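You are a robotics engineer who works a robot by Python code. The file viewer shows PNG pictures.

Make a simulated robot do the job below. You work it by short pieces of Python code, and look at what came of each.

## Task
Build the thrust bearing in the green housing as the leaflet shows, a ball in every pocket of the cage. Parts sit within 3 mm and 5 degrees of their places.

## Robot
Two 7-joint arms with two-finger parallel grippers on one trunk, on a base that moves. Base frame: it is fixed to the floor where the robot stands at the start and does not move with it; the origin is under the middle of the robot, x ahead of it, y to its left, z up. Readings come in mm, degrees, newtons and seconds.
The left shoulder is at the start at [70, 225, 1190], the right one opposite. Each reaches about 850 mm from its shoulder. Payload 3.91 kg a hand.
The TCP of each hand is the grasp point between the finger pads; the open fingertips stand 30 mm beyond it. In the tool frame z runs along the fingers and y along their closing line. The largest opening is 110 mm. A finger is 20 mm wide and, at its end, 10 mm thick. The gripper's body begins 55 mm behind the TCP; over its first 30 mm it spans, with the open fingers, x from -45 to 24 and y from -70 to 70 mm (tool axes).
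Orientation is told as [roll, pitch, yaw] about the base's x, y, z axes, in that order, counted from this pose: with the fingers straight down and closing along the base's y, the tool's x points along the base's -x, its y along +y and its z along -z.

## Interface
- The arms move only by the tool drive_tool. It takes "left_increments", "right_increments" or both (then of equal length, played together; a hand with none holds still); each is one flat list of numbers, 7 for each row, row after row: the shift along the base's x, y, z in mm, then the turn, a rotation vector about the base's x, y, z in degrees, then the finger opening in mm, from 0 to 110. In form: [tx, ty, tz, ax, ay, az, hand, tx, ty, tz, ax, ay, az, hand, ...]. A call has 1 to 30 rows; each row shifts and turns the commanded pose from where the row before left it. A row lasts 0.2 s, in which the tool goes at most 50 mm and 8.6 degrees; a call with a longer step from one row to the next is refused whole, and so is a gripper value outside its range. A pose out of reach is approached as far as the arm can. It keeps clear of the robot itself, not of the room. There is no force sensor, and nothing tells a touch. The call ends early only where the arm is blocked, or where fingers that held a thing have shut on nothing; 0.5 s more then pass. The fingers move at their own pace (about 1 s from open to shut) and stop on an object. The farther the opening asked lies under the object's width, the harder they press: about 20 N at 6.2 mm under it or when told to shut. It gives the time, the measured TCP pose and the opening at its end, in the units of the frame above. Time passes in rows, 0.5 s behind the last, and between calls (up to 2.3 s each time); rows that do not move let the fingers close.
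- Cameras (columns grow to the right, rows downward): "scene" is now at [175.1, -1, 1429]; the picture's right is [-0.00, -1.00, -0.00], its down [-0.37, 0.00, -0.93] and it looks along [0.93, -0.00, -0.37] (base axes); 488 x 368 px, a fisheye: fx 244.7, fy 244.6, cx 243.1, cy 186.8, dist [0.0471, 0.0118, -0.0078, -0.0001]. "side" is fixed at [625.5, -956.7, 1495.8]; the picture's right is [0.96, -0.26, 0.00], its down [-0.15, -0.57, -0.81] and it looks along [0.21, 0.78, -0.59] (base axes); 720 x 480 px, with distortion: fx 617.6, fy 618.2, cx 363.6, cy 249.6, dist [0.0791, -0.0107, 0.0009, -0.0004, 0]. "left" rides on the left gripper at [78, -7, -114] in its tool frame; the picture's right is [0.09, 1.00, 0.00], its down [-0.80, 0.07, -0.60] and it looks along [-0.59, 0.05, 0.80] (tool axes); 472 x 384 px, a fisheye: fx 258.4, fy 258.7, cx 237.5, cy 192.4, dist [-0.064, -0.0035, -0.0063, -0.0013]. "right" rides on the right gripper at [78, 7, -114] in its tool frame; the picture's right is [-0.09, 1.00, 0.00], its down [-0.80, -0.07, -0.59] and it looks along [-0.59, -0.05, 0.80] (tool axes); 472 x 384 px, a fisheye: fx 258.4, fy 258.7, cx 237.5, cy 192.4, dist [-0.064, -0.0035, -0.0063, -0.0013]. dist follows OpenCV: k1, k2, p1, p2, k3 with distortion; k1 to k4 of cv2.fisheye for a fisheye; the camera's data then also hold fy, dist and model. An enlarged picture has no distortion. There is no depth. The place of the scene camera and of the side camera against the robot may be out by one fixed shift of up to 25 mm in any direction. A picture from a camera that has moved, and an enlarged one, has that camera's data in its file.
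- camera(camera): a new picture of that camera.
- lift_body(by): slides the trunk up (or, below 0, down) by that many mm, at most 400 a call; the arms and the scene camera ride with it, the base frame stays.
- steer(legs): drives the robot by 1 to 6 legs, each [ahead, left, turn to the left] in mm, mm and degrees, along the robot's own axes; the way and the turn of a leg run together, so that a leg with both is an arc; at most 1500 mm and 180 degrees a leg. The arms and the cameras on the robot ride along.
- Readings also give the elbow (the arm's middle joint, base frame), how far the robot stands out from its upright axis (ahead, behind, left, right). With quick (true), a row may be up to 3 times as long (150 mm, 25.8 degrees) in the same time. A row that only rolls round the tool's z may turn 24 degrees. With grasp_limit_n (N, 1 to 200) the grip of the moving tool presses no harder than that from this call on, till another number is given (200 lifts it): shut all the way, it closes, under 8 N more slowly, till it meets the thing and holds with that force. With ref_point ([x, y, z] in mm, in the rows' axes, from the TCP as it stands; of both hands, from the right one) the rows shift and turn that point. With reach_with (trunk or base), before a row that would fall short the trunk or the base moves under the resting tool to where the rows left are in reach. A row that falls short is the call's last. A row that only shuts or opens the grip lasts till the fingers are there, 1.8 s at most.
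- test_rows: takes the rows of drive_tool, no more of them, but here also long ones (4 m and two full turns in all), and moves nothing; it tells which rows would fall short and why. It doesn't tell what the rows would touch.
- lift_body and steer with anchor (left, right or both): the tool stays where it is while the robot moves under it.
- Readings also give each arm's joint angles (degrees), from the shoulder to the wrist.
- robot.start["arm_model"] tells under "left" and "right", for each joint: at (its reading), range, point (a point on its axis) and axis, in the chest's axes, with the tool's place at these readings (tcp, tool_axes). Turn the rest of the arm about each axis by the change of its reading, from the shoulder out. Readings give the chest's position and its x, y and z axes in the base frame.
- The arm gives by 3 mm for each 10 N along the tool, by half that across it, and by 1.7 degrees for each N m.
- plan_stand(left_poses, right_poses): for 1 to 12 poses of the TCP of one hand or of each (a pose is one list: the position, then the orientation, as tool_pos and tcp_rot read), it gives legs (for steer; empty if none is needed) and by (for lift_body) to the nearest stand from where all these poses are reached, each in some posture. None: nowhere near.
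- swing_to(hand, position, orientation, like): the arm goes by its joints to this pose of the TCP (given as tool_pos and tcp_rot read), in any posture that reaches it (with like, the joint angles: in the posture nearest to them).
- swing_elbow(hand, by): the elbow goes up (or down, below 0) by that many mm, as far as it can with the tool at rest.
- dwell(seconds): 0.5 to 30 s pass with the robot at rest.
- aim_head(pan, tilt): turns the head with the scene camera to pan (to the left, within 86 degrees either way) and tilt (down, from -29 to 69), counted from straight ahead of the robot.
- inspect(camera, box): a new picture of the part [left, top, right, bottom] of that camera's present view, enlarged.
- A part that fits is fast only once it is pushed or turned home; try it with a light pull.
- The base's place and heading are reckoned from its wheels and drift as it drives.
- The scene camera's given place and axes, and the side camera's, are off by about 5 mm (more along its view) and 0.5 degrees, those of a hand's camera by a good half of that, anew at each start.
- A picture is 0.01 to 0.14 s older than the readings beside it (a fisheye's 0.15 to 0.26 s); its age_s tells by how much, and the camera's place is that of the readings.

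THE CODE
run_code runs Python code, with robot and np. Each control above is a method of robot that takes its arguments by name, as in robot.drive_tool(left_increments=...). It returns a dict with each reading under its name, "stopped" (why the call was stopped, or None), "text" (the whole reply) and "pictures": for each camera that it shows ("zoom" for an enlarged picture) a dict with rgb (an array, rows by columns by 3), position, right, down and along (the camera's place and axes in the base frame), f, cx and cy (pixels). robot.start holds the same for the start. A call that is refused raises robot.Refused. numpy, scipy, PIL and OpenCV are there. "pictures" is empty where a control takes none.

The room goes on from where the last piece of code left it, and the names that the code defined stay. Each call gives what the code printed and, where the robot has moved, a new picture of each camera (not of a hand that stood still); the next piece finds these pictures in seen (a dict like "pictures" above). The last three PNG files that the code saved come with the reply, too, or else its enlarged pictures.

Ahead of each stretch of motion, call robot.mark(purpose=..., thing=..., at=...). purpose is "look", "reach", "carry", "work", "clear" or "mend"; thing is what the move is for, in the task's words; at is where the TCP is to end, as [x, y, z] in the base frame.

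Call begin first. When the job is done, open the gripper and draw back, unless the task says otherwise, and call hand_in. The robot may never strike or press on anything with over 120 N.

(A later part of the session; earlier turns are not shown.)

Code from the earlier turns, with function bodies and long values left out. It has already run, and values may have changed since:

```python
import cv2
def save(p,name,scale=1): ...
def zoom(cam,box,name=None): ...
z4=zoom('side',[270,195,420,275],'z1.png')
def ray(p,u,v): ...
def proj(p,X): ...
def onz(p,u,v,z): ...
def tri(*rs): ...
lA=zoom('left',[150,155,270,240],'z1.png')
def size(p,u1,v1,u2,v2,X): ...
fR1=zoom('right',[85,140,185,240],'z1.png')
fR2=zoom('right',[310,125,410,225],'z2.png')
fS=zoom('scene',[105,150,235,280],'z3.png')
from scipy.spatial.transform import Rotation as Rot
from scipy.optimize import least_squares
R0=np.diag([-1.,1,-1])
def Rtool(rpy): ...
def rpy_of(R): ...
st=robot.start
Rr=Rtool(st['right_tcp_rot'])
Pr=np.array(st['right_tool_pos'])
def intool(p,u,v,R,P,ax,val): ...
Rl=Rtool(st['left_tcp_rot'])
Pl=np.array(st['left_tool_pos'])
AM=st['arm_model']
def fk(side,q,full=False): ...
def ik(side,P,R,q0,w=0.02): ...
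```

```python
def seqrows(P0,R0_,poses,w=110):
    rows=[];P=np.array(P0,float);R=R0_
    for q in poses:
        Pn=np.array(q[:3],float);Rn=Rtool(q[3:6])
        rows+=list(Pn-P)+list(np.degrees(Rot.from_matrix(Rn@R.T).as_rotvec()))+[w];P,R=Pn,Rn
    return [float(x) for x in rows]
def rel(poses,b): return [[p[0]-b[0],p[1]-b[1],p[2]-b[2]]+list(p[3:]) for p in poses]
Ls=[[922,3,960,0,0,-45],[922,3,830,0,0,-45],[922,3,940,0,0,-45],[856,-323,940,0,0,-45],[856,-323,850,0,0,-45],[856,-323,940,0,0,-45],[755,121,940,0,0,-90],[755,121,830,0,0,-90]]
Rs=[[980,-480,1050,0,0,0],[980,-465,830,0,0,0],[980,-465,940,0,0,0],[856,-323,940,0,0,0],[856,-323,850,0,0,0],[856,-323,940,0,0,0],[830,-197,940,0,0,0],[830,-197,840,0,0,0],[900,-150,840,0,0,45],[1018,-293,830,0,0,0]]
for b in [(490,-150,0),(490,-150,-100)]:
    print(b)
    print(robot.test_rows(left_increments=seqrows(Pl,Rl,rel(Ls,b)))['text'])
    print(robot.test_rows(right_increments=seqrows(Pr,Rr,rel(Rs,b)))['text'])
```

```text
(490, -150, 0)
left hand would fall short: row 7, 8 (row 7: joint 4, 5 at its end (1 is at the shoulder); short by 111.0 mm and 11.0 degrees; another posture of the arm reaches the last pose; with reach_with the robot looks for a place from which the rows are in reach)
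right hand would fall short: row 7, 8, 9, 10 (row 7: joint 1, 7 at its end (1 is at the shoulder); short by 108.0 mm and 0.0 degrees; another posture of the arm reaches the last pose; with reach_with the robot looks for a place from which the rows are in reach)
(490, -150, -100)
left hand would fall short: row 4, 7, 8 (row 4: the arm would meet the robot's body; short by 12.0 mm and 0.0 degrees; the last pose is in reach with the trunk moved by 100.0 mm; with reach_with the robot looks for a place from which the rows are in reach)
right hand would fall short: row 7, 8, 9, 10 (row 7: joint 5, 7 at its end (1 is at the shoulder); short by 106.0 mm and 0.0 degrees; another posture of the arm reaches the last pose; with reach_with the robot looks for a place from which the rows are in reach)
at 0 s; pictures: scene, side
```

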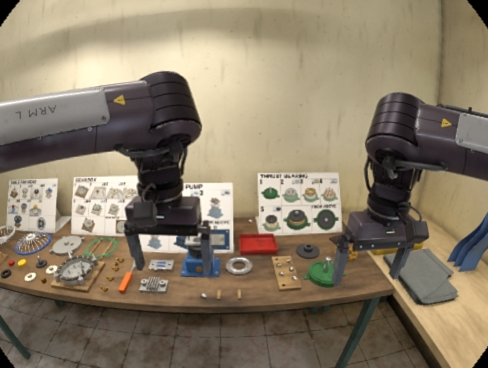

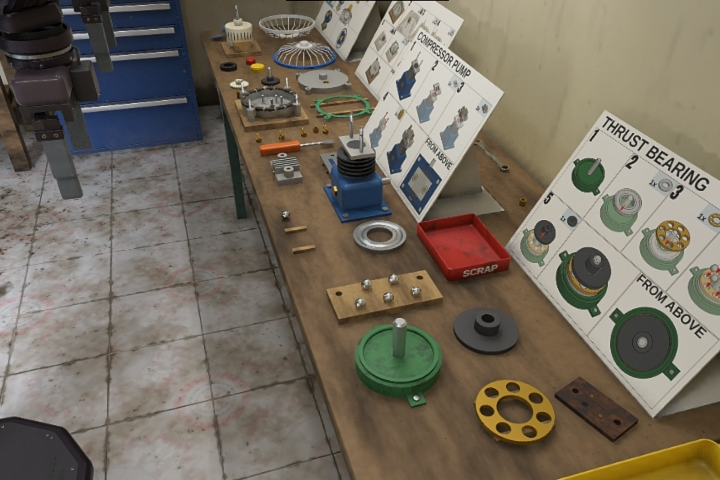

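```python
import time
def rodr(a,t):
    K=np.array([[0,-a[2],a[1]],[a[2],0,-a[0]],[-a[1],a[0],0]]); return np.eye(3)+np.sin(t)*K+(1-np.cos(t))*K@K
AMn={s:dict(a=np.array([np.array(a)/np.linalg.norm(a) for a in AM[s]['axis']]),p=np.array(AM[s]['point']),at=np.array(AM[s]['at']),lo=np.array(AM[s]['range'])[:,0],hi=np.array(AM[s]['range'])[:,1],tcp=np.array(AM[s]['tcp']),T=np.array(AM[s]['tool_axes']).T) for s in AM}
def fk(side,q,full=False):
    m=AMn[side]; R=np.eye(3); t=np.zeros(3); pts=np.zeros((7,3));axs=np.zeros((7,3))
    for i in range(7):
        a=m['a'][i]; p=m['p'][i]; pts[i]=R@p+t; axs[i]=R@a
        Ri=rodr(a,np.radians(q[i]-m['at'][i])); t=R@(p-Ri@p)+t; R=R@Ri
    P=R@m['tcp']+t; Rt=R@m['T']
    return (P,Rt,pts,axs) if full else (P,Rt)
def rv(R):
    return cv2.Rodrigues(R)[0][:,0]
def ik(side,P,R,q0,it=60,center=0.0):
    m=AMn[side]; q=np.clip(np.array(q0,float),m['lo'],m['hi'])
    for k in range(it):
        p,r,pts,axs=fk(side,q,True)
        e=np.r_[P-p,200*rv(R@r.T)]
        J=np.vstack([np.cross(axs,p-pts).T,200*axs.T])
        n=np.linalg.norm(e)
        if n<0.2 and (center==0 or k>it-12): break
        ee=e*min(1,100/max(n,1e-9))
        Ji=J.T@np.linalg.inv(J@J.T+25*np.eye(6)); dq=np.degrees(Ji@ee)
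        if center and k<it-15:
            g=np.exp(-(q-m['lo'])/15)-np.exp(-(m['hi']-q)/15); g=(np.eye(7)-Ji@J)@g
            dq+=np.clip(center*g,-5,5)
        q=np.clip(q+dq,m['lo'],m['hi'])
    return q,n
def margin(side,q):
    m=AMn[side]; return np.minimum(q-m['lo'],m['hi']-q).min()
t=time.time()
tg={'left':[[922,3,825,0,0,-45],[922,3,940,0,0,-45],[856,-323,940,0,0,-45],[856,-323,850,0,0,-45],[755,121,830,0,0,-70]],
'right':[[980,-465,830,0,0,20],[856,-323,940,0,0,20],[856,-323,850,0,0,20],[856,-323,850,0,0,90],[830,-197,840,0,0,45],[900,-150,840,0,0,45],[1018,-293,830,0,0,20],[922,3,825,0,0,90],[755,121,830,0,0,90]]}
for b in [(490,-150,1190),(490,-150,1290),(560,-100,1250),(600,-20,1250)]:
    print(b)
    for s in tg:
        for p in tg[s]:
            out=[]
            for q0 in ([110,40,-110,90,-60,30,100],[40,20,-20,70,-10,-90,0]):
                q,e=ik(s,np.array(p[:3])-b,Rtool(p[3:]),q0,center=30)
                out.append(f"{np.round(q).astype(int)} e{e:.0f} m{margin(s,q):.0f}")
            print(' ',s[0],p,*out)
print(time.time()-t)
```

```text
(490, -150, 1190)
  l [922, 3, 825, 0, 0, -45] [  98   35 -120  105  -64    0  113] e0 m20 [   4    5  -18  110   15 -114  -42] e0 m1
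  l [922, 3, 940, 0, 0, -45] [ 119   35 -124  113  -66   16  119] e0 m18 [  15    1  -14  119    7 -115  -37] e90 m0
  l [856, -323, 940, 0, 0, -45] [ 113  -20 -109   80  -67   26  147] e0 m3 [  27  -23  -53   88   16 -115   -2] e38 m0
  l [856, -323, 850, 0, 0, -45] [  95  -22 -111   72  -70   11  140] e0 m1 [  20  -20  -56   82   19 -111   -5] e0 m3
  l [755, 121, 830, 0, 0, -70] [  83   79 -109  138  -73  -19   76] e0 m6 [ -33   12   -1  140   31 -110  -93] e0 m4
  r [980, -465, 830, 0, 0, 20] [  97   52 -118   90  -67    4  108] e0 m17 [  13    6    7   97   12 -112  -39] e0 m3
  r [856, -323, 940, 0, 0, 20] [ 121   45 -122  128  -69   11  149] e0 m15 [   5    4  -13  133    7 -115  -13] e108 m0
  r [856, -323, 850, 0, 0, 20] [ 101   45 -120  122  -67   -4  144] e0 m17 [  -7    9  -15  126   14 -115  -16] e14 m0
  r [856, -323, 850, 0, 0, 90] [ 103   44 -122  122  -66   -4   74] e0 m18 [  -7    8  -15  126   14 -115  -86] e14 m0
  r [830, -197, 840, 0, 0, 45] [ 101   18 -119  117  -63   -2  141] e0 m21 [  -1    7  -38  121   12 -115  -18] e6 m0
  r [900, -150, 840, 0, 0, 45] [ 100    9 -118   98  -63    6  134] e0 m21 [  12   -2  -39  103   15 -115  -21] e0 m0
  r [1018, -293, 830, 0, 0, 20] [  96   24 -119   81  -64   10  128] e0 m20 [  21    0  -15   89   15 -110  -20] e0 m5
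  r [922, 3, 825, 0, 0, 90] [  91  -21 -115   60  -68   13   83] e0 m2 [  24  -21  -46   73   15 -105  -55] e0 m2
  r [755, 121, 830, 0, 0, 90] [  82  -23 -105   61  -78    0  101] e154 m0 [  14  -23  -67   72    9 -105  -29] e77 m0
(490, -150, 1290)
  l [922, 3, 825, 0, 0, -45] [  78   33 -113   92  -61  -11  103] e0 m23 [ -1   1 -13  98   6 -97 -38] e0 m18
  l [922, 3, 940, 0, 0, -45] [ 101   35 -121  107  -64    2  115] e0 m20 [   5    5  -17  111   14 -115  -41] e5 m0
  l [856, -323, 940, 0, 0, -45] [  93  -22 -111   71  -70    9  139] e0 m1 [  20  -19  -56   82   18 -110   -5] e0 m4
  l [856, -323, 850, 0, 0, -45] [  72  -22 -107   57  -73   -8  125] e0 m1 [ 15 -19 -51  72   1 -96   7] e0 m4
  l [755, 121, 830, 0, 0, -70] [ 55  73 -99 123 -58 -30  63] e0 m21 [-34  -1   2 125  27 -92 -99] e0 m19
  r [980, -465, 830, 0, 0, 20] [  77   48 -110   78  -60   -3  101] e0 m24 [ 10   2  13  86  -4 -96 -29] e0 m19
  r [856, -323, 940, 0, 0, 20] [  99   45 -119  121  -67   -6  143] e0 m17 [  -7    9  -16  125   15 -115  -17] e6 m0
  r [856, -323, 850, 0, 0, 20] [  79   44 -113  110  -63  -17  133] e0 m21 [ -12    7  -16  114   19 -101  -22] e0 m14
  r [856, -323, 850, 0, 0, 90] [  80   43 -115  110  -62  -17   64] e0 m22 [ -13    6  -14  114   13 -101  -88] e0 m14
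  r [830, -197, 840, 0, 0, 45] [  80   19 -117  104  -63  -16  129] e0 m21 [ -7   7 -36 109  10 -99 -19] e0 m16
  r [900, -150, 840, 0, 0, 45] [  81    8 -115   85  -63   -7  123] e0 m21 [  6  -3 -36  92   9 -99 -18] e0 m16
  r [1018, -293, 830, 0, 0, 20] [  79   21 -113   68  -62    0  118] e0 m22 [ 17  -3  -9  77  -4 -95  -7] e0 m20
  r [922, 3, 825, 0, 0, 90] [  67  -23 -104   38  -71   -9   62] e4 m0 [ 24 -20 -39  58 -22 -89 -25] e0 m3
  r [755, 121, 830, 0, 0, 90] [ 43 -23 -80  39 -79 -52  67] e159 m0 [ 13 -23 -63  58  -8 -90 -15] e70 m0
(560, -100, 1250)
  l [922, 3, 825, 0, 0, -45] [  85   29 -118  109  -63  -13  123] e0 m21 [  -8    8  -28  113   15 -104  -31] e0 m11
  l [922, 3, 940, 0, 0, -45] [ 109   29 -121  122  -64    4  134] e0 m20 [   0    6  -27  125   10 -115  -27] e42 m0
  l [856, -323, 940, 0, 0, -45] [  95  -23 -103   72  -76    9  148] e64 m0 [  19  -23  -65   83   18 -115    6] e21 m0
  l [856, -323, 850, 0, 0, -45] [  72  -23 -103   60  -79  -11  136] e71 m0 [  13  -22  -63   76    8 -101   12] e0 m1
  l [755, 121, 830, 0, 0, -70] [  60   70 -106  139  -65  -40   82] e0 m5 [-50  16 -14 140  38 -89 -87] e0 m4
  r [980, -465, 830, 0, 0, 20] [  80   67 -108   97  -64   -7   99] e0 m20 [   0    4   17  102   14 -104  -51] e0 m11
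  r [856, -323, 940, 0, 0, 20] [ 108   63 -122  139  -73   -6  143] e0 m5 [ -20   12   -7  142   17 -115  -24] e30 m0
  r [856, -323, 850, 0, 0, 20] [  82   62 -114  128  -67  -22  133] e0 m16 [ -26   13  -11  131   28 -104  -32] e0 m11
  r [856, -323, 850, 0, 0, 90] [  82   61 -115  128  -67  -22   63] e0 m16 [ -27   12  -10  131   26 -104 -101] e0 m11
  r [830, -197, 840, 0, 0, 45] [  86   28 -120  125  -65  -21  138] e0 m19 [ -19   19  -36  128   15 -103  -20] e0 m12
  r [900, -150, 840, 0, 0, 45] [  88   19 -118  110  -63  -11  134] e0 m21 [  -5    8  -38  114   14 -106  -20] e0 m9
  r [1018, -293, 830, 0, 0, 20] [  86   39 -115   94  -63   -5  125] e0 m21 [   4    3  -10  100   16 -104  -26] e0 m11
  r [922, 3, 825, 0, 0, 90] [  83   -9 -115   80  -66   -3   91] e0 m14 [   9   -9  -50   89    9 -102  -49] e0 m13
  r [755, 121, 830, 0, 0, 90] [  61  -23 -103   70  -84  -24  103] e80 m0 [   5  -16  -74   84    4 -101  -19] e0 m7
(600, -20, 1250)
  l [922, 3, 825, 0, 0, -45] [  85   13 -118  108  -64  -13  138] e0 m20 [  -5    8  -43  112   12 -104  -14] e0 m11
  l [922, 3, 940, 0, 0, -45] [ 108   13 -116  121  -63    5  149] e0 m21 [   3    4  -42  124    9 -115  -10] e42 m0
  l [856, -323, 940, 0, 0, -45] [  95  -23 -103   61  -77   11  151] e199 m0 [  17  -23  -68   71   12 -111   16] e150 m0
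  l [856, -323, 850, 0, 0, -45] [  68  -23 -103   48  -81  -14  138] e221 m0 [ 14 -23 -66  61   0 -98  25] e133 m0
  l [755, 121, 830, 0, 0, -70] [  73   34 -125  139  -68  -42  121] e0 m5 [-43  38 -34 141  12 -87 -33] e0 m3
  r [980, -465, 830, 0, 0, 20] [  72   79 -100   96  -63   -6   86] e0 m21 [   0    3   31  102   10 -104  -61] e0 m11
  r [856, -323, 940, 0, 0, 20] [ 71  91 -85 143 -82 -10 122] e0 m1 [ -30    7   11  144   25 -115  -48] e20 m0
  r [856, -323, 850, 0, 0, 20] [ 61  85 -95 132 -65 -24 112] e0 m12 [ -34    7    4  134   40 -103  -59] e0 m10
  r [856, -323, 850, 0, 0, 90] [ 61  85 -96 132 -65 -24  42] e0 m12 [ -34    5    6  134   36 -103 -127] e0 m10
  r [830, -197, 840, 0, 0, 45] [  78   52 -118  135  -67  -31  124] e0 m9 [-36  23 -24 137  30 -96 -42] e0 m7
  r [900, -150, 840, 0, 0, 45] [  86   37 -119  123  -64  -20  128] e0 m20 [ -19   15  -27  127   18 -104  -32] e0 m11
  r [1018, -293, 830, 0, 0, 20] [  83   56 -112  102  -64   -9  115] e0 m20 [  -3    5    1  107   19 -105  -39] e0 m10
  r [922, 3, 825, 0, 0, 90] [  86    4 -118  102  -63   -9   97] e0 m21 [  -1    4  -47  107    9 -104  -52] e0 m11
  r [755, 121, 830, 0, 0, 90] [  71  -23 -112   95  -77  -18  120] e6 m0 [   0    0  -77  104    1 -104  -15] e0 m11
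1.6104533672332764
at 0 s; pictures: none, as the robot has not moved
```

```python
def Rz(a): return rodr(np.array([0,0,1.]),np.radians(a))
def ikw(p,b,q0=[100,40,-118,100,-64,0,100],side='right',center=30):
    Rb=Rz(b[3]); R=Rtool(p[3:]) if len(p)==6 else p[3]
    return ik(side,Rb.T@(np.array(p[:3],float)-b[:3]),Rb.T@R,q0,center=center)
T={'race':[922,3,825,0,0,45],'race2':[922,3,825,0,0,135],'raceup':[922,3,980,0,0,90],'housup':[856,-323,940,0,0,45],'hous0':[856,-323,850,0,0,0],'hous':[856,-323,850,0,0,90],'cage':[980,-465,830,0,0,0],'b1':[830,-197,840,0,0,45],'b1up':[830,-197,930,0,0,45],'cap':[1018,-293,830,0,0,20],'b6':[755,121,830,0,0,90],'b6up':[755,121,900,0,0,90]}
for b in [(485,60,1190,0),(480,30,1190,10),(470,0,1190,20)]:
    print(b)
    for k,p in T.items():
        q,e=ikw(p,b); print('  ',k,np.round(q).astype(int),round(e),round(margin('right',q)))
    Rb=Rz(b[3])
    for k in ['b6','b6up']:
        p=T[k]; pr=list(Rb.T@(np.array(p[:3])-b[:3])+[4.6,-1,1189.6])+[0,0,p[5]-b[3]]
        print(robot.test_rows(right_increments=seqrows(Pr,Rr,[pr]))['text'])
```

```text
(485, 60, 1190, 0)
   race [  97   18 -119   97  -62    4  124] 0 22
   race2 [  98   17 -120   98  -62    4   34] 0 22
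   raceup [ 125   18 -121  107  -62   26   86] 0 22
   housup [ 123   82 -122  117  -84    4   79] 25 0
   hous0 [  93   81 -108  112  -75   -5  120] 0 9
   hous [  93   81 -109  112  -75   -5   31] 0 9
   cage [  92   61 -117   61  -69   13   92] 0 15
   b1 [  98   65 -118  125  -71   -9  103] 0 13
   b1up [ 122   65 -125  132  -77    6  108] 0 7
   cap [  95   48 -119   76  -67    9   99] 0 17
   b6 [  99   -6 -115  111  -62   -1  115] 0 17
   b6up [ 114   -5 -111  117  -59   11  121] 0 18
right hand would fall short: row 1 (row 1: joint 1, 2 at its end (1 is at the shoulder); short by 243.0 mm and 45.0 degrees; another posture of the arm reaches the last pose; with reach_with the robot looks for a place from which the rows are in reach)
right hand would fall short: row 1 (row 1: joint 2, 5 at its end (1 is at the shoulder); short by 220.0 mm and 45.0 degrees; another posture of the arm reaches the last pose; with reach_with the robot looks for a place from which the rows are in reach)
(480, 30, 1190, 10)
   race [  97   27 -119  103  -63    1  130] 0 21
   race2 [  98   26 -120  103  -62    2   40] 0 22
   raceup [ 126   26 -123  112  -64   24   92] 0 20
   housup [  7 121 -24 129 -59  15  89] 0 15
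   hous0 [ 52  96 -70 121 -72  -6 125] 0 12
   hous [ 52  96 -71 121 -72  -6  35] 0 12
   cage [  88   79 -108   73  -72    5   95] 0 12
   b1 [  91   77 -112  131  -74  -13  108] 0 10
   b1up [ 121   78 -122  139  -84    3  114] 1 0
   cap [  95   63 -116   86  -69    4  103] 0 15
   b6 [  99   -2 -117  112  -62   -1  121] 0 21
   b6up [ 114    0 -113  118  -59   11  127] 0 23
right hand would fall short: row 1 (row 1: joint 1, 2 at its end (1 is at the shoulder); short by 222.0 mm and 38.0 degrees; another posture of the arm reaches the last pose; with reach_with the robot looks for a place from which the rows are in reach)
right hand would fall short: row 1 (row 1: joint 2, 5 at its end (1 is at the shoulder); short by 196.0 mm and 37.0 degrees; another posture of the arm reaches the last pose; with reach_with the robot looks for a place from which the rows are in reach)
(470, 0, 1190, 20)
   race [  97   36 -119  106  -65   -1  134] 0 19
   race2 [  98   35 -120  107  -64   -1   44] 0 20
   raceup [ 127   35 -125  115  -67   22   96] 0 17
   housup [ 28 125 -47 134 -59  13  90] 0 10
   hous0 [ 33 111 -63 127 -57  -2 131] 0 17
   hous [ 31 111 -62 128 -56  -2  41] 0 16
   cage [ 56  94 -78  82 -69   5  99] 0 15
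   b1 [ 74  87 -96 136 -75 -16 111] 0 8
   b1up [ 85  90 -83 144 -84   1 118] 40 0
   cap [  91   78 -109   92  -72   -1  105] 0 12
   b6 [  99    4 -118  113  -61   -1  126] 0 23
   b6up [ 113    5 -115  119  -59   10  131] 0 25
right hand would fall short: row 1 (row 1: joint 1, 2 at its end (1 is at the shoulder); short by 193.0 mm and 30.0 degrees; another posture of the arm reaches the last pose; with reach_with the robot looks for a place from which the rows are in reach)
right hand would fall short: row 1 (row 1: joint 1, 2, 5 at its end (1 is at the shoulder); short by 165.0 mm and 29.0 degrees; another posture of the arm reaches the last pose; with reach_with the robot looks for a place from which the rows are in reach)
at 0 s; pictures: scene, side
```

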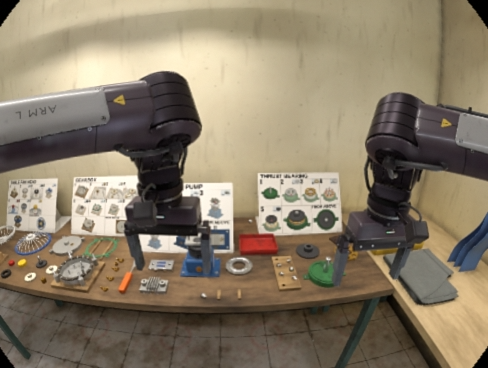

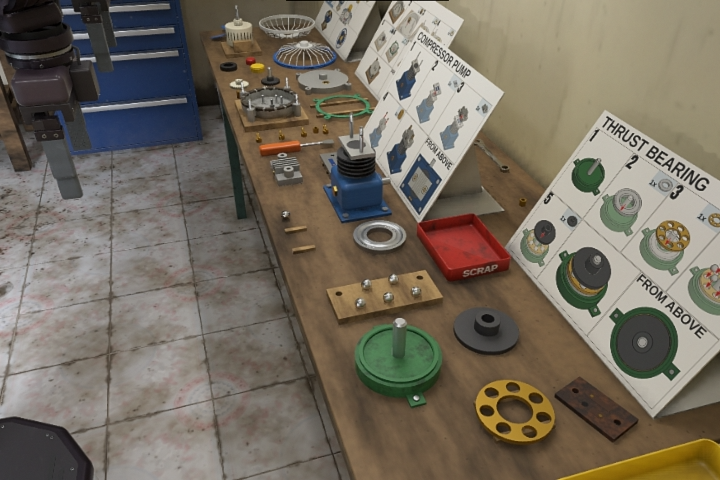

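```python
T.pop('raceup');T.pop('race2');T.pop('hous0')
res=[]
for x in (420,450,480):
  for y in (-20,10,40,70):
    for z in (1190,1240,1290):
      for h in (-10,0,10):
        ms=[]
        for k,p in T.items():
            q,e=ikw(p,(x,y,z,h)); ms.append(min(margin('right',q),90-q[1],q[3]-30,q[1]+22)-e)
        res.append((round(min(ms),1),x,y,z,h,list(T)[int(np.argmin(ms))]))
res.sort(reverse=True); print(*res[:14],sep='\n'); print([r for r in res if r[3]==1190][:5])
# PnP of hand camera on fingertip corners
def campnp(obs,R,P,prior=(3,0.35)):
    def res(x):
        out=[]
        for p,uv,X in obs:
            o,d=ray(p,*uv); o=R.T@(o-P)+x[:3]; d=Rot.from_rotvec(np.radians(x[3:])).apply(R.T@d)
            out+=list(np.cross(np.array(X)-o,d)/0.3)
        return np.r_[out,x[:3]/prior[0],x[3:]/prior[1]]
    s=least_squares(res,np.zeros(6)); return s.x,s.fun[:-6]*0.3
w=109.8/2
print(campnp([(fR1,(332,94),(10,-w,30)),(fR1,(368,188),(-10,-w,30)),(fR2,(76,124),(10,w,30)),(fR2,(62,218),(-10,w,30))],Rr,Pr))
```

```text
(np.float64(10.8), 480, 40, 1290, 0, 'housup')
(np.float64(10.5), 420, -20, 1290, 10, 'housup')
(np.float64(10.1), 420, 10, 1240, 0, 'housup')
(np.float64(10.0), 450, 10, 1290, 0, 'b6up')
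(np.float64(9.2), 480, 70, 1290, 0, 'housup')
(np.float64(8.8), 480, 10, 1290, 0, 'b6up')
(np.float64(8.1), 450, 10, 1240, 0, 'housup')
(np.float64(7.8), 450, 40, 1290, 0, 'cage')
(np.float64(7.4), 420, 10, 1290, 10, 'housup')
(np.float64(7.1), 480, 70, 1190, -10, 'housup')
(np.float64(6.6), 450, 40, 1240, 0, 'housup')
(np.float64(6.5), 450, -20, 1290, 10, 'housup')
(np.float64(6.2), 420, 10, 1190, 0, 'housup')
(np.float64(6.0), 480, 70, 1240, -10, 'cage')
[(np.float64(7.1), 480, 70, 1190, -10, 'housup'), (np.float64(6.2), 420, 10, 1190, 0, 'housup'), (np.float64(5.7), 420, -20, 1190, 0, 'b6'), (np.float64(5.6), 450, 40, 1190, -10, 'b6'), (np.float64(5.0), 450, -20, 1190, 0, 'b6')]
(array([-3.1, -0.7,  6.5,  0.1, -0.3,  0. ]), array([ 0.4, -0.7, -0.1, -0.2,  0.7,  0.2, -0.1, -0.4,  0.1, -0.1,  0.3,
       -0.2]))
at 0 s; pictures: none, as the robot has not moved
```

```python
robot.mark(purpose='reach',thing='bearing race',at=[922,3,830])
try:
    r=robot.swing_to(hand='right',position=[442,-39,870],orientation=[0,0,70],like=[100,20,-118,100,-62,10,100])
    print(r['text'])
except robot.Refused as e: print('refused',e)
```

```text
time: 6.7
left_tool_pos: [486.2, 114.4, 1183.8]
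left_tcp_rot: [0.0, 0.0, 0.0]
left_width: 109.6
left_joint angles: [145.4, 16.9, -123.4, 86.6, -83.8, 52.4, 146.3]
left_elbow: [245.4, 297.0, 1419.8]
right_tool_pos: [442.1, -38.5, 869.3]
right_tcp_rot: [-0.1, -0.1, 69.9]
right_width: 109.8
right_joint angles: [102.0, 16.6, -114.6, 100.0, -67.2, 7.4, 102.5]
right_elbow: [355.8, -293.6, 1240.4]
trunk travel left (down, up): [-685.0, 255.0]
robot x, y, heading: [1.8, 1.0, -0.0]
stands out: [539.0, 265.0, 374.0, 361.0]
chest position: [4.7, -0.5, 1190.0]
chest axes: [[1.0, 0.0, -0.0043], [0.0, 1.0, -0.0002], [0.0043, 0.0002, 1.0]]
head pan, tilt: [-0.1, 21.3]
at 7 s; pictures: scene, right, side
```

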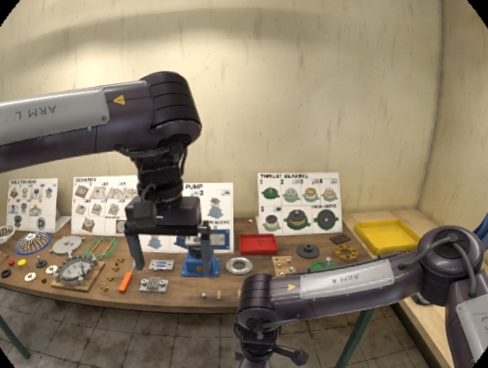

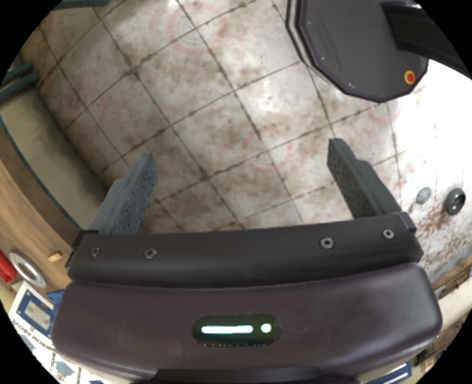

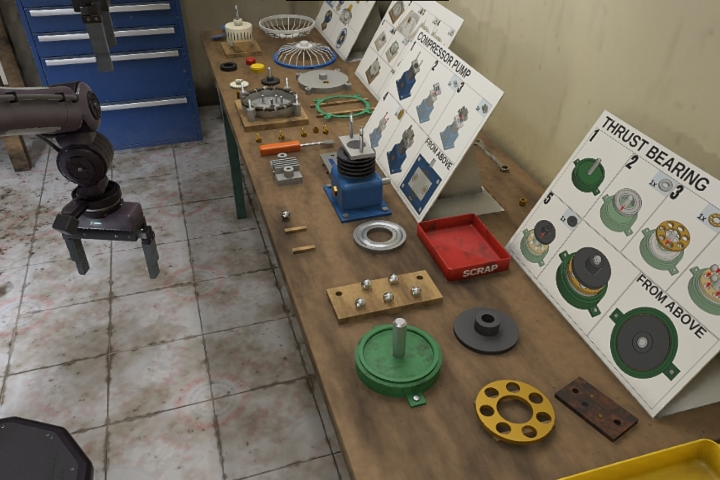

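```python
last=r
Pr1=np.array(r['right_tool_pos']);Rr1=Rtool(r['right_tcp_rot'])
Rs=[[922,3,830,0,0,70],[922,3,930,0,0,70],[856,-323,930,0,0,70],[856,-323,850,0,0,70],[856,-323,930,0,0,70],[980,-465,900,0,0,20],[980,-465,830,0,0,20],[980,-465,930,0,0,20],[856,-323,930,0,0,20],[856,-323,850,0,0,20],[856,-323,930,0,0,20],[830,-197,900,0,0,45],[830,-197,840,0,0,45],[900,-150,840,0,0,45],[856,-323,930,0,0,120],[755,121,900,0,0,90],[755,121,830,0,0,90],[856,-323,930,0,0,90],[1018,-293,830,0,0,30]]
for b in [(463,24,90),(463,40,90),(463,24,0)]:
    print(b,robot.test_rows(right_increments=seqrows(Pr1,Rr1,rel(Rs,b)))['text'])
tk=zoom('right',[275,0,472,130],'z1.png')
gD1=zoom('side',[30,80,190,290],'z2.png')
gD2=zoom('side',[55,205,175,285],'z3.png')
```

```text
(463, 24, 90) every row is in reach
(463, 40, 90) every row is in reach
(463, 24, 0) every row is in reach
at 7 s; pictures: scene, side, z1.png, z2.png, z3.png
```

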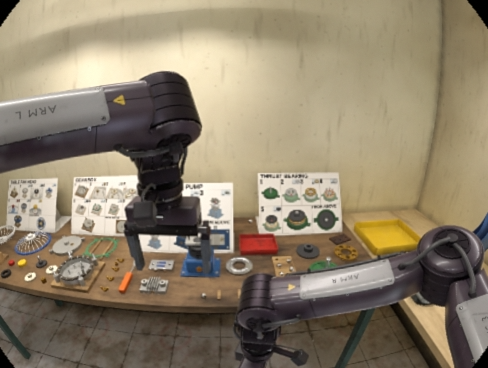

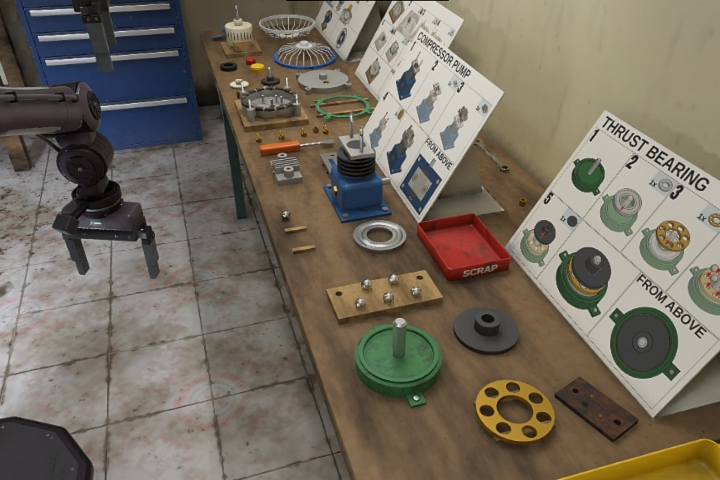

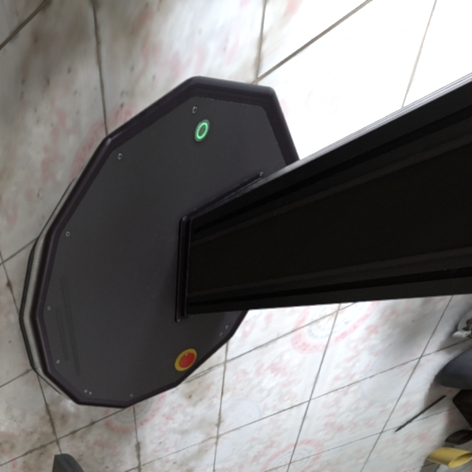

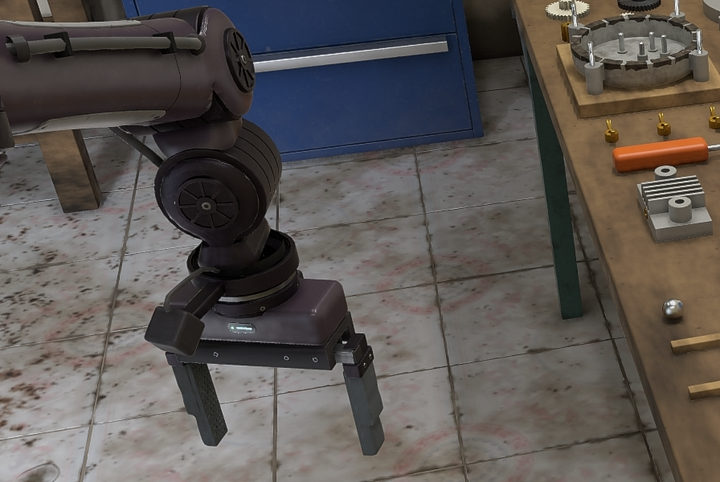

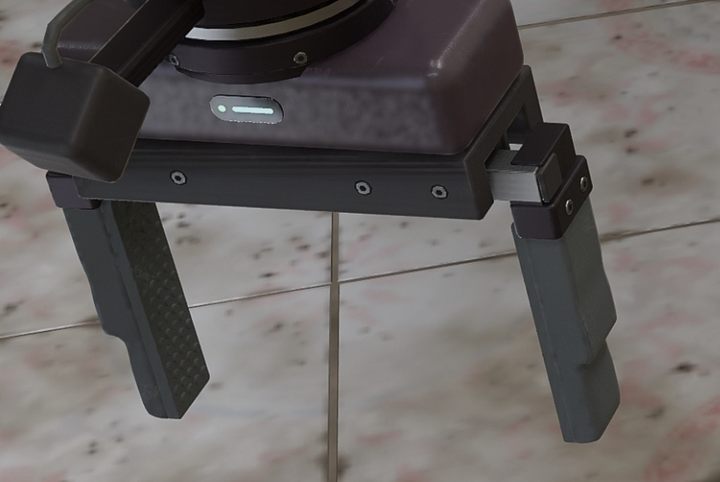

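```python
for uv,X in [((180,419),(10,54.9,30)),((210,377),(-10,54.9,30)),((564,441),(10,-54.9,30))]:
    W=Pr1+Rr1@np.array(X); o,d=ray(gD2,*uv); print(W, proj(gD2,W), 'shift of cam', (W-o)-d*((W-o)@d))
print('column',[onz(tk,u,v,z) for u,v in[(190,220),(188,312)] for z in (200,260)],'front',[onz(tk,45,260,z) for z in (200,260)])
r=robot.lift_body(by=90); print(r['right_tool_pos'],r['stopped'])
r=robot.steer(legs=[[463,24,0]]); print(r['stopped'])
r=robot.aim_head(pan=-25,tilt=58); print(r['text']); last=r
```

```text
[387.2 -29.  839.2] [[165.3 424.8]] shift of cam [-3.9 -1.2 -0.3]
[394.  -10.2 839.2] [[196.4 381.5]] shift of cam [-3.6 -1.  -0.2]
[490.3 -66.7 839.4] [[544.  444.6]] shift of cam [-5.3 -0.6  0.3]
column [array([-117.2,  -81. ,  200. ]), array([-77. , -83.3, 260. ]), array([-126.2,   93.4,  200. ]), array([-85.2,  77.8, 260. ])] front [array([ 182.1, -154.2,  200. ]), array([ 199.4, -150.9,  260. ])]
[442.2, -38.4, 958.5] None
None
time: 13.6
left_tool_pos: [949.1, 138.6, 1274.3]
left_tcp_rot: [0.0, 0.0, -0.1]
left_width: 109.6
left_joint angles: [145.4, 17.0, -123.3, 86.7, -83.8, 52.3, 146.4]
left_elbow: [706.3, 318.7, 1515.5]
right_tool_pos: [902.6, -14.1, 960.1]
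right_tcp_rot: [0.0, 0.1, 69.8]
right_width: 109.8
right_joint angles: [102.3, 16.6, -115.0, 100.2, -66.9, 7.6, 102.7]
right_elbow: [819.2, -268.9, 1337.2]
trunk travel left (down, up): [-775.0, 165.0]
robot x, y, heading: [460.7, 23.6, -0.1]
stands out: [539.0, 265.0, 374.0, 361.0]
chest position: [467.2, 25.2, 1280.3]
chest axes: [[1.0, -0.0012, -0.0043], [0.0012, 1.0, -0.0002], [0.0043, 0.0002, 1.0]]
head pan, tilt: [-24.9, 57.9]
at 14 s; pictures: scene, right, left, side
```

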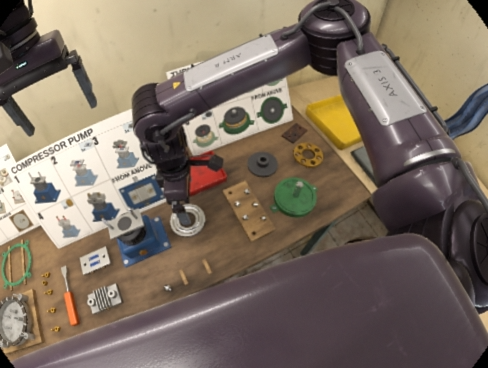

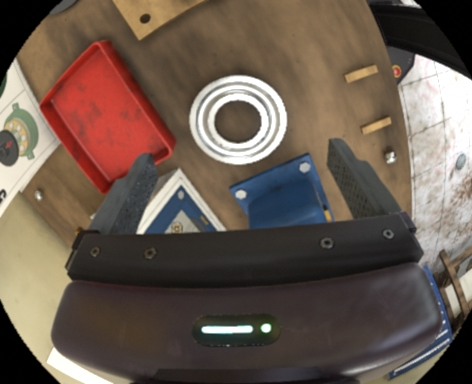

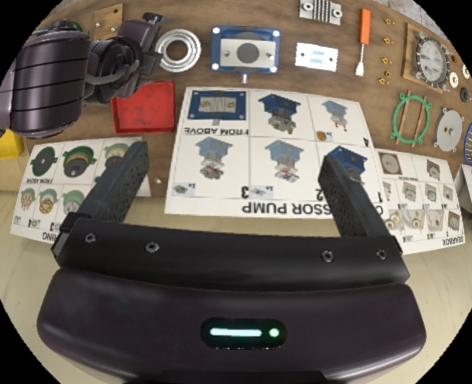

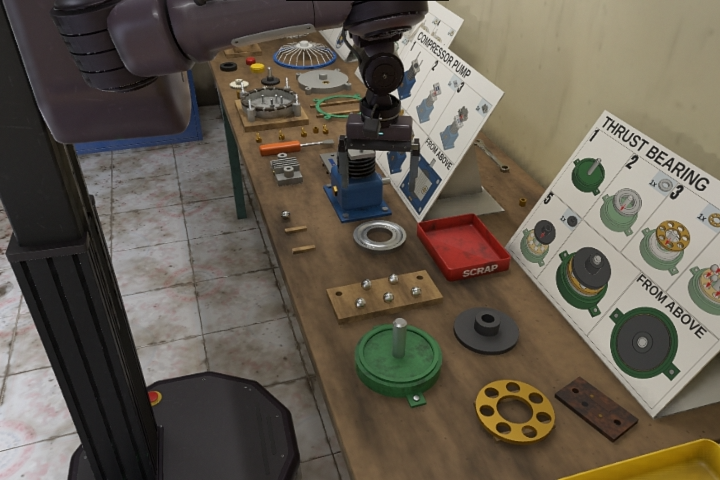

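```python
V={}  # views: name -> dict(P,R,w,pics)
def view(name,r=None):
    r=r or last
    V[name]=dict(P=np.array(r['right_tool_pos']),R=Rtool(r['right_tcp_rot']),w=r['right_width'],q=np.array(r['right_joint angles']),pics={}); return V[name]
def hz(name,key,box,fn=None,cam='right'):
    p=zoom(cam,box,fn); V[name]['pics'][key]=p; return p
def tile(ps,fn,cols=2,scale=1):
    ims=[p['rgb'] if isinstance(p,dict) else p for p in ps]; h=max(i.shape[0] for i in ims); w=max(i.shape[1] for i in ims)
    rows=(len(ims)+cols-1)//cols; out=np.zeros((rows*h,cols*w,3),np.uint8)
    for k,i in enumerate(ims): out[(k//cols)*h:(k//cols)*h+i.shape[0],(k%cols)*w:(k%cols)*w+i.shape[1]]=i
    save({'rgb':out},fn,scale)
view('v1'); V['v1']['seen']=dict(seen)
a=hz('v1','race',[183,65,293,175]); save(a,'z1.png',2)
b=hz('v1','t1',[125,140,175,190]); c=hz('v1','t2',[310,125,360,175]); tile([b,c],'z2.png',2,1.5)
d=hz('v1','b6',[335,55,425,175]); e=hz('v1','b7',[10,165,90,245]); f=hz('v1','rack',[105,0,205,70]); g=hz('v1','pump',[220,140,340,230]); tile([d,e,f,g],'z3.png')
print([p['f'] for p in (a,b,c,d,e,f,g)])
print(V['v1']['R'].T@(a['position']-V['v1']['P']))
```

```text
[958.8, 1760.8, 1760.8, 603.2, 617.3, 683.1, 943.3]
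[  78.9    4.8 -113.5]
at 14 s; pictures: z1.png, z2.png, z3.png
```

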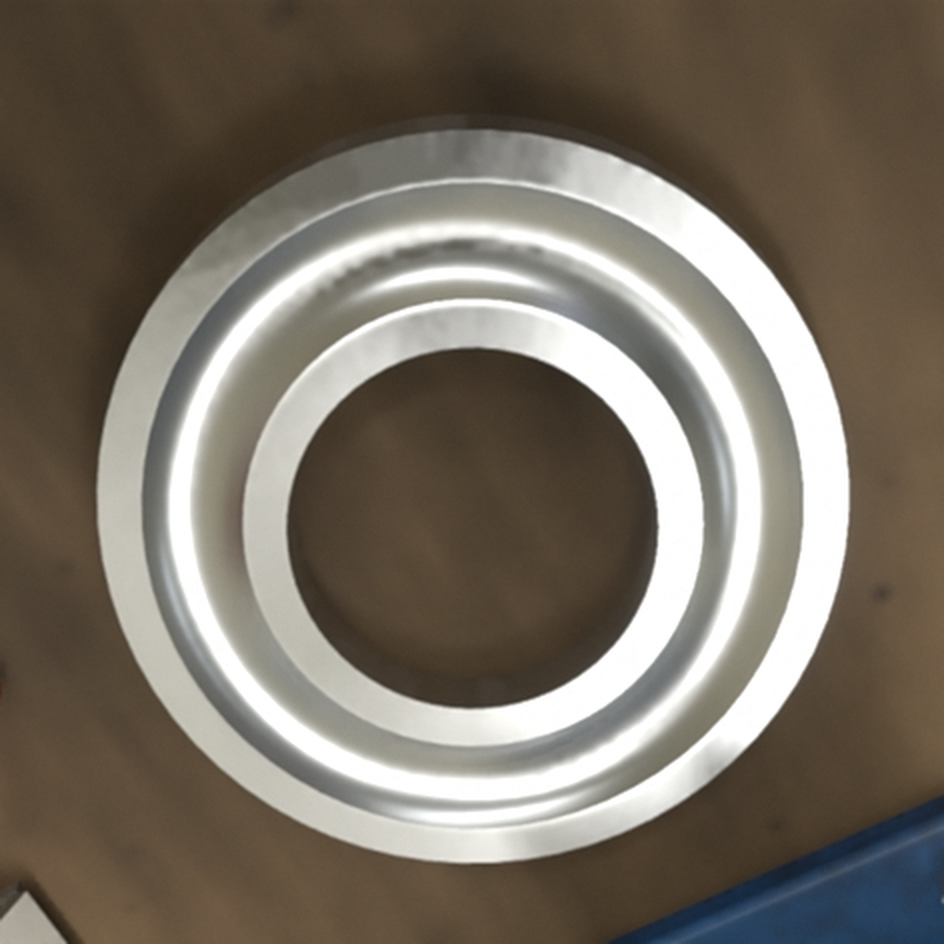

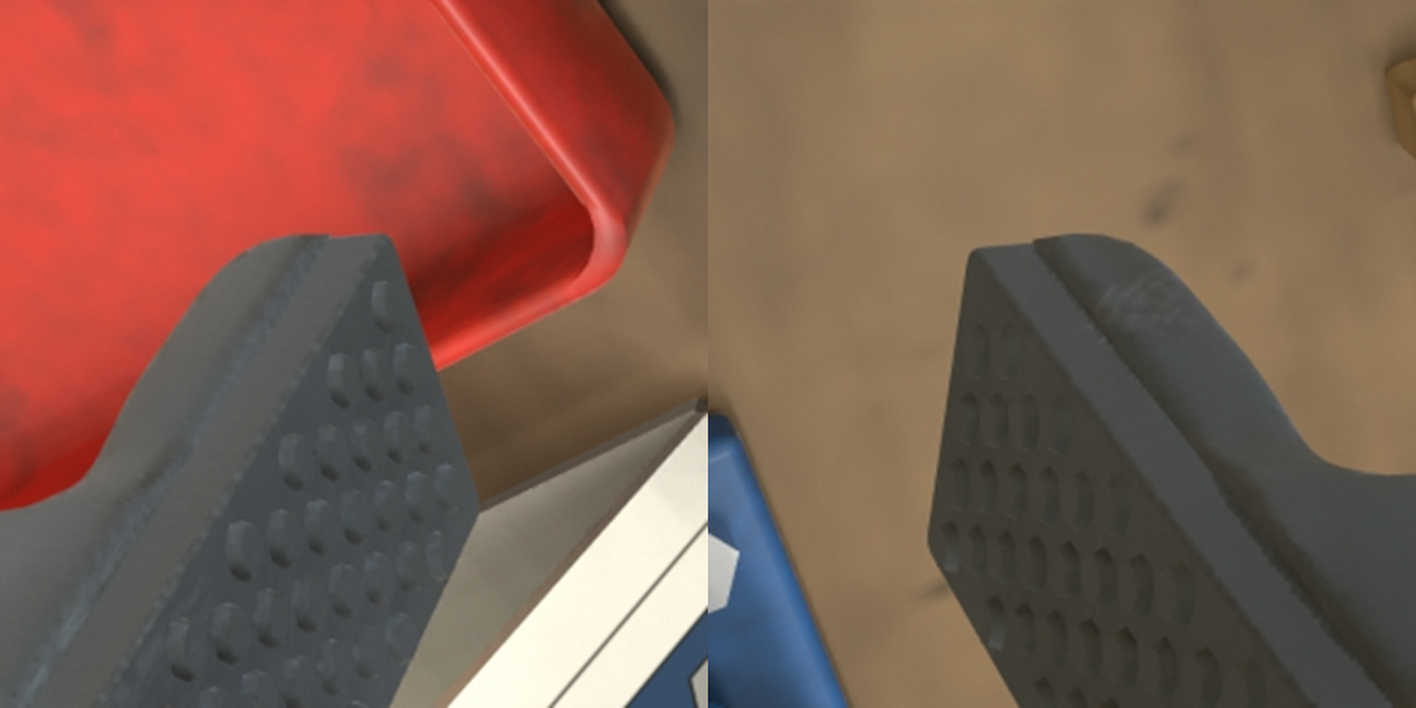

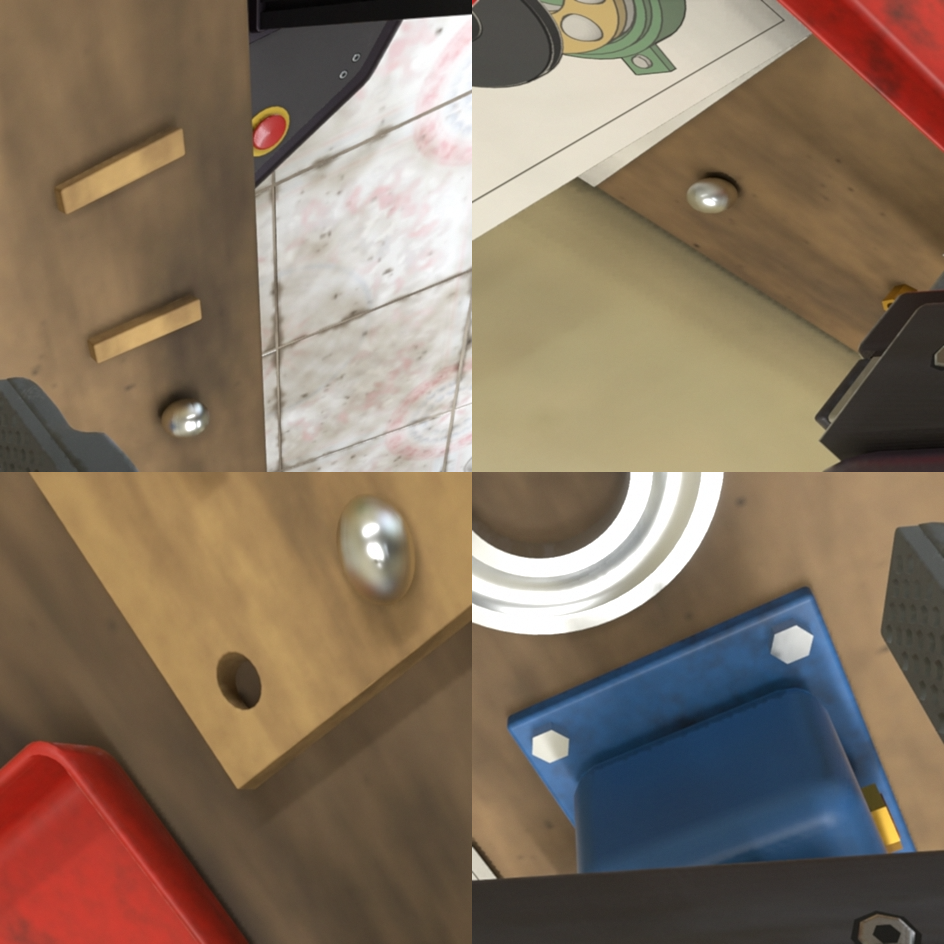

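```python
from scipy.ndimage import map_coordinates, gaussian_filter
def corr(p,x):
    """camera with correction x (shift in cam axes mm, rotvec in cam axes deg)"""
    C=np.stack([p['right'],p['down'],p['along']],1); q=dict(p)
    q['position']=np.array(p['position'])+C@x[:3]; C2=C@Rot.from_rotvec(np.radians(x[3:6])).as_matrix()
    q['right'],q['down'],q['along']=C2.T; return q
def circ(c,r,a): a=np.radians(a); return np.stack([c[0]+r*np.cos(a),c[1]+r*np.sin(a),np.full(len(a),c[2])],1)
def edges(p,c,r,angs,span=3.0,sign=0,thr=2.0):
    """edge points near horizontal circle; sign=+1: brighter outward"""
    im=p['rgb'].astype(float); im=gaussian_filter(im,(0.8,0.8,0)); out=[]
    rr=np.linspace(r-span,r+span,int(span*20)+1)
    for a in np.radians(angs):
        X=np.stack([c[0]+rr*np.cos(a),c[1]+rr*np.sin(a),np.full(len(rr),c[2])],1); uv=proj(p,X)
        if uv.min()<2 or uv[:,0].max()>im.shape[1]-3 or uv[:,1].max()>im.shape[0]-3: continue
        v=np.stack([map_coordinates(im[...,k],[uv[:,1],uv[:,0]],order=1) for k in range(3)],1)
        ds=np.linalg.norm(uv[1]-uv[0]); v=gaussian_filter(v,(max(0.5/ds,0.5),0)); g=np.gradient(v,axis=0)/ds
        s=np.linalg.norm(g,axis=1)/1.73 if sign==0 else sign*g.mean(1)
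        i=int(np.argmax(s))
        if s[i]>thr and 0<i<len(rr)-1: out.append(uv[i])
    return np.array(out)
def rays(p,uv):
    d=np.stack([(uv[:,0]-p['cx'])/p['f'],(uv[:,1]-p['cy'])/p['f'],np.ones(len(uv))],1)@np.stack([p['right'],p['down'],p['along']])
    return np.array(p['position']),d/np.linalg.norm(d,axis=1)[:,None]
def fitc(p,uv,z,r=None,c0=None):
    o,d=rays(p,uv); X=o+d*((z-o[2])/d[:,2])[:,None]
    A=np.c_[2*X[:,:2],np.ones(len(X))]; s=np.linalg.lstsq(A,(X[:,:2]**2).sum(1),rcond=None)[0]
    x0=[s[0],s[1],np.sqrt(s[2]+s[0]**2+s[1]**2)]
    if c0 is not None: x0=[c0[0],c0[1],np.median(np.hypot(*(X[:,:2]-c0[:2]).T))]
    f=lambda x:np.hypot(X[:,0]-x[0],X[:,1]-x[1])-(x[2] if r is None else r)
    s=least_squares(f,x0,loss='soft_l1',f_scale=0.3); s=least_squares(f,s.x,loss='cauchy',f_scale=0.15)
    e=f(s.x); ok=np.abs(e)<0.5
    return np.array([s.x[0],s.x[1],z]),(s.x[2] if r is None else r),uv[ok],e[ok].std()
def findc(p,c,r,angs=np.arange(0,360,5),spans=(3,1),sign=0,fix=False,thr=2.0):
    c=np.array(c,float)
    for sp in spans:
        uv=edges(p,c,r,angs,sp,sign,thr); c,r,uv,sd=fitc(p,uv,c[2],r if fix else None,c)
    return c,r,uv,sd
def over(p,circles=(),pts=(),uvs=(),scale=2):
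    im=cv2.resize(p['rgb'],None,fx=scale,fy=scale,interpolation=cv2.INTER_CUBIC).copy()
    S=lambda uv:np.round((np.array(uv)+0.5)*scale-0.5).astype(int)
    for c,r in circles:
        for q in S(proj(p,circ(c,r,np.arange(0,360,4)))): cv2.circle(im,tuple(int(v) for v in q),1,(255,0,255),-1)
    for X in pts: cv2.drawMarker(im,tuple(int(v) for v in S(proj(p,X)[0])),(0,255,255),cv2.MARKER_CROSS,12,1)
    for uv in uvs:
        for q in S(uv): cv2.circle(im,tuple(int(v) for v in q),2,(255,0,0),1)
    return im
HC=np.array([0,0,7.,0,0,0])
ra=corr(a,HC)
c0=onz(ra,236,262,805); print(c0)
co,ro,uvo,sd=findc(ra,c0,51.5,sign=-1,spans=(4,1)); print(co,ro,len(uvo),sd)
ci,ri,uvi,sd=findc(ra,co,26,sign=1); print(ci,ri,len(uvi),sd)
sR=zoom('side',[345,215,415,258]); print(sR['f'])
c0=onz(z4,526,239,805)
cs,rs,uvs_,sd=findc(z4,c0,26,sign=1,angs=np.arange(150,360,5),spans=(2,1)); print(cs,rs,len(uvs_),sd)
cs2,rs2,uvs2,sd=findc(z4,cs,52,sign=-1,spans=(2,1)); print(cs2,rs2,len(uvs2),sd)
save({'rgb':over(z4,[(cs,rs),(cs2,rs2),(cs2-[0,0,10],rs2)],uvs=[uvs_,uvs2])},'z1.png')
sS=zoom('scene',[205,120,335,250]); save(sS,'z2.png',2)
sS2=zoom('scene',[110,190,225,305]); save(sS2,'z3.png',2)
print(sS['position'],sS2['position'])
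```

```text
[914.2   7.2 805. ]
[915.    9.1 805. ] 52.85941598438025 72 0.046911898509008024
[915.1   9.  805. ] 26.243494885280167 72 0.011440887326441813
6349.8
[921.2   4.2 805. ] 25.96069617439797 42 0.07038613798624777
[921.1   4.1 805. ] 52.049975147716715 72 0.1810662240711535
[ 594.1  -10.5 1452.3] [ 594.1  -10.5 1452.3]
at 14 s; pictures: z1.png, z2.png, z3.png
```

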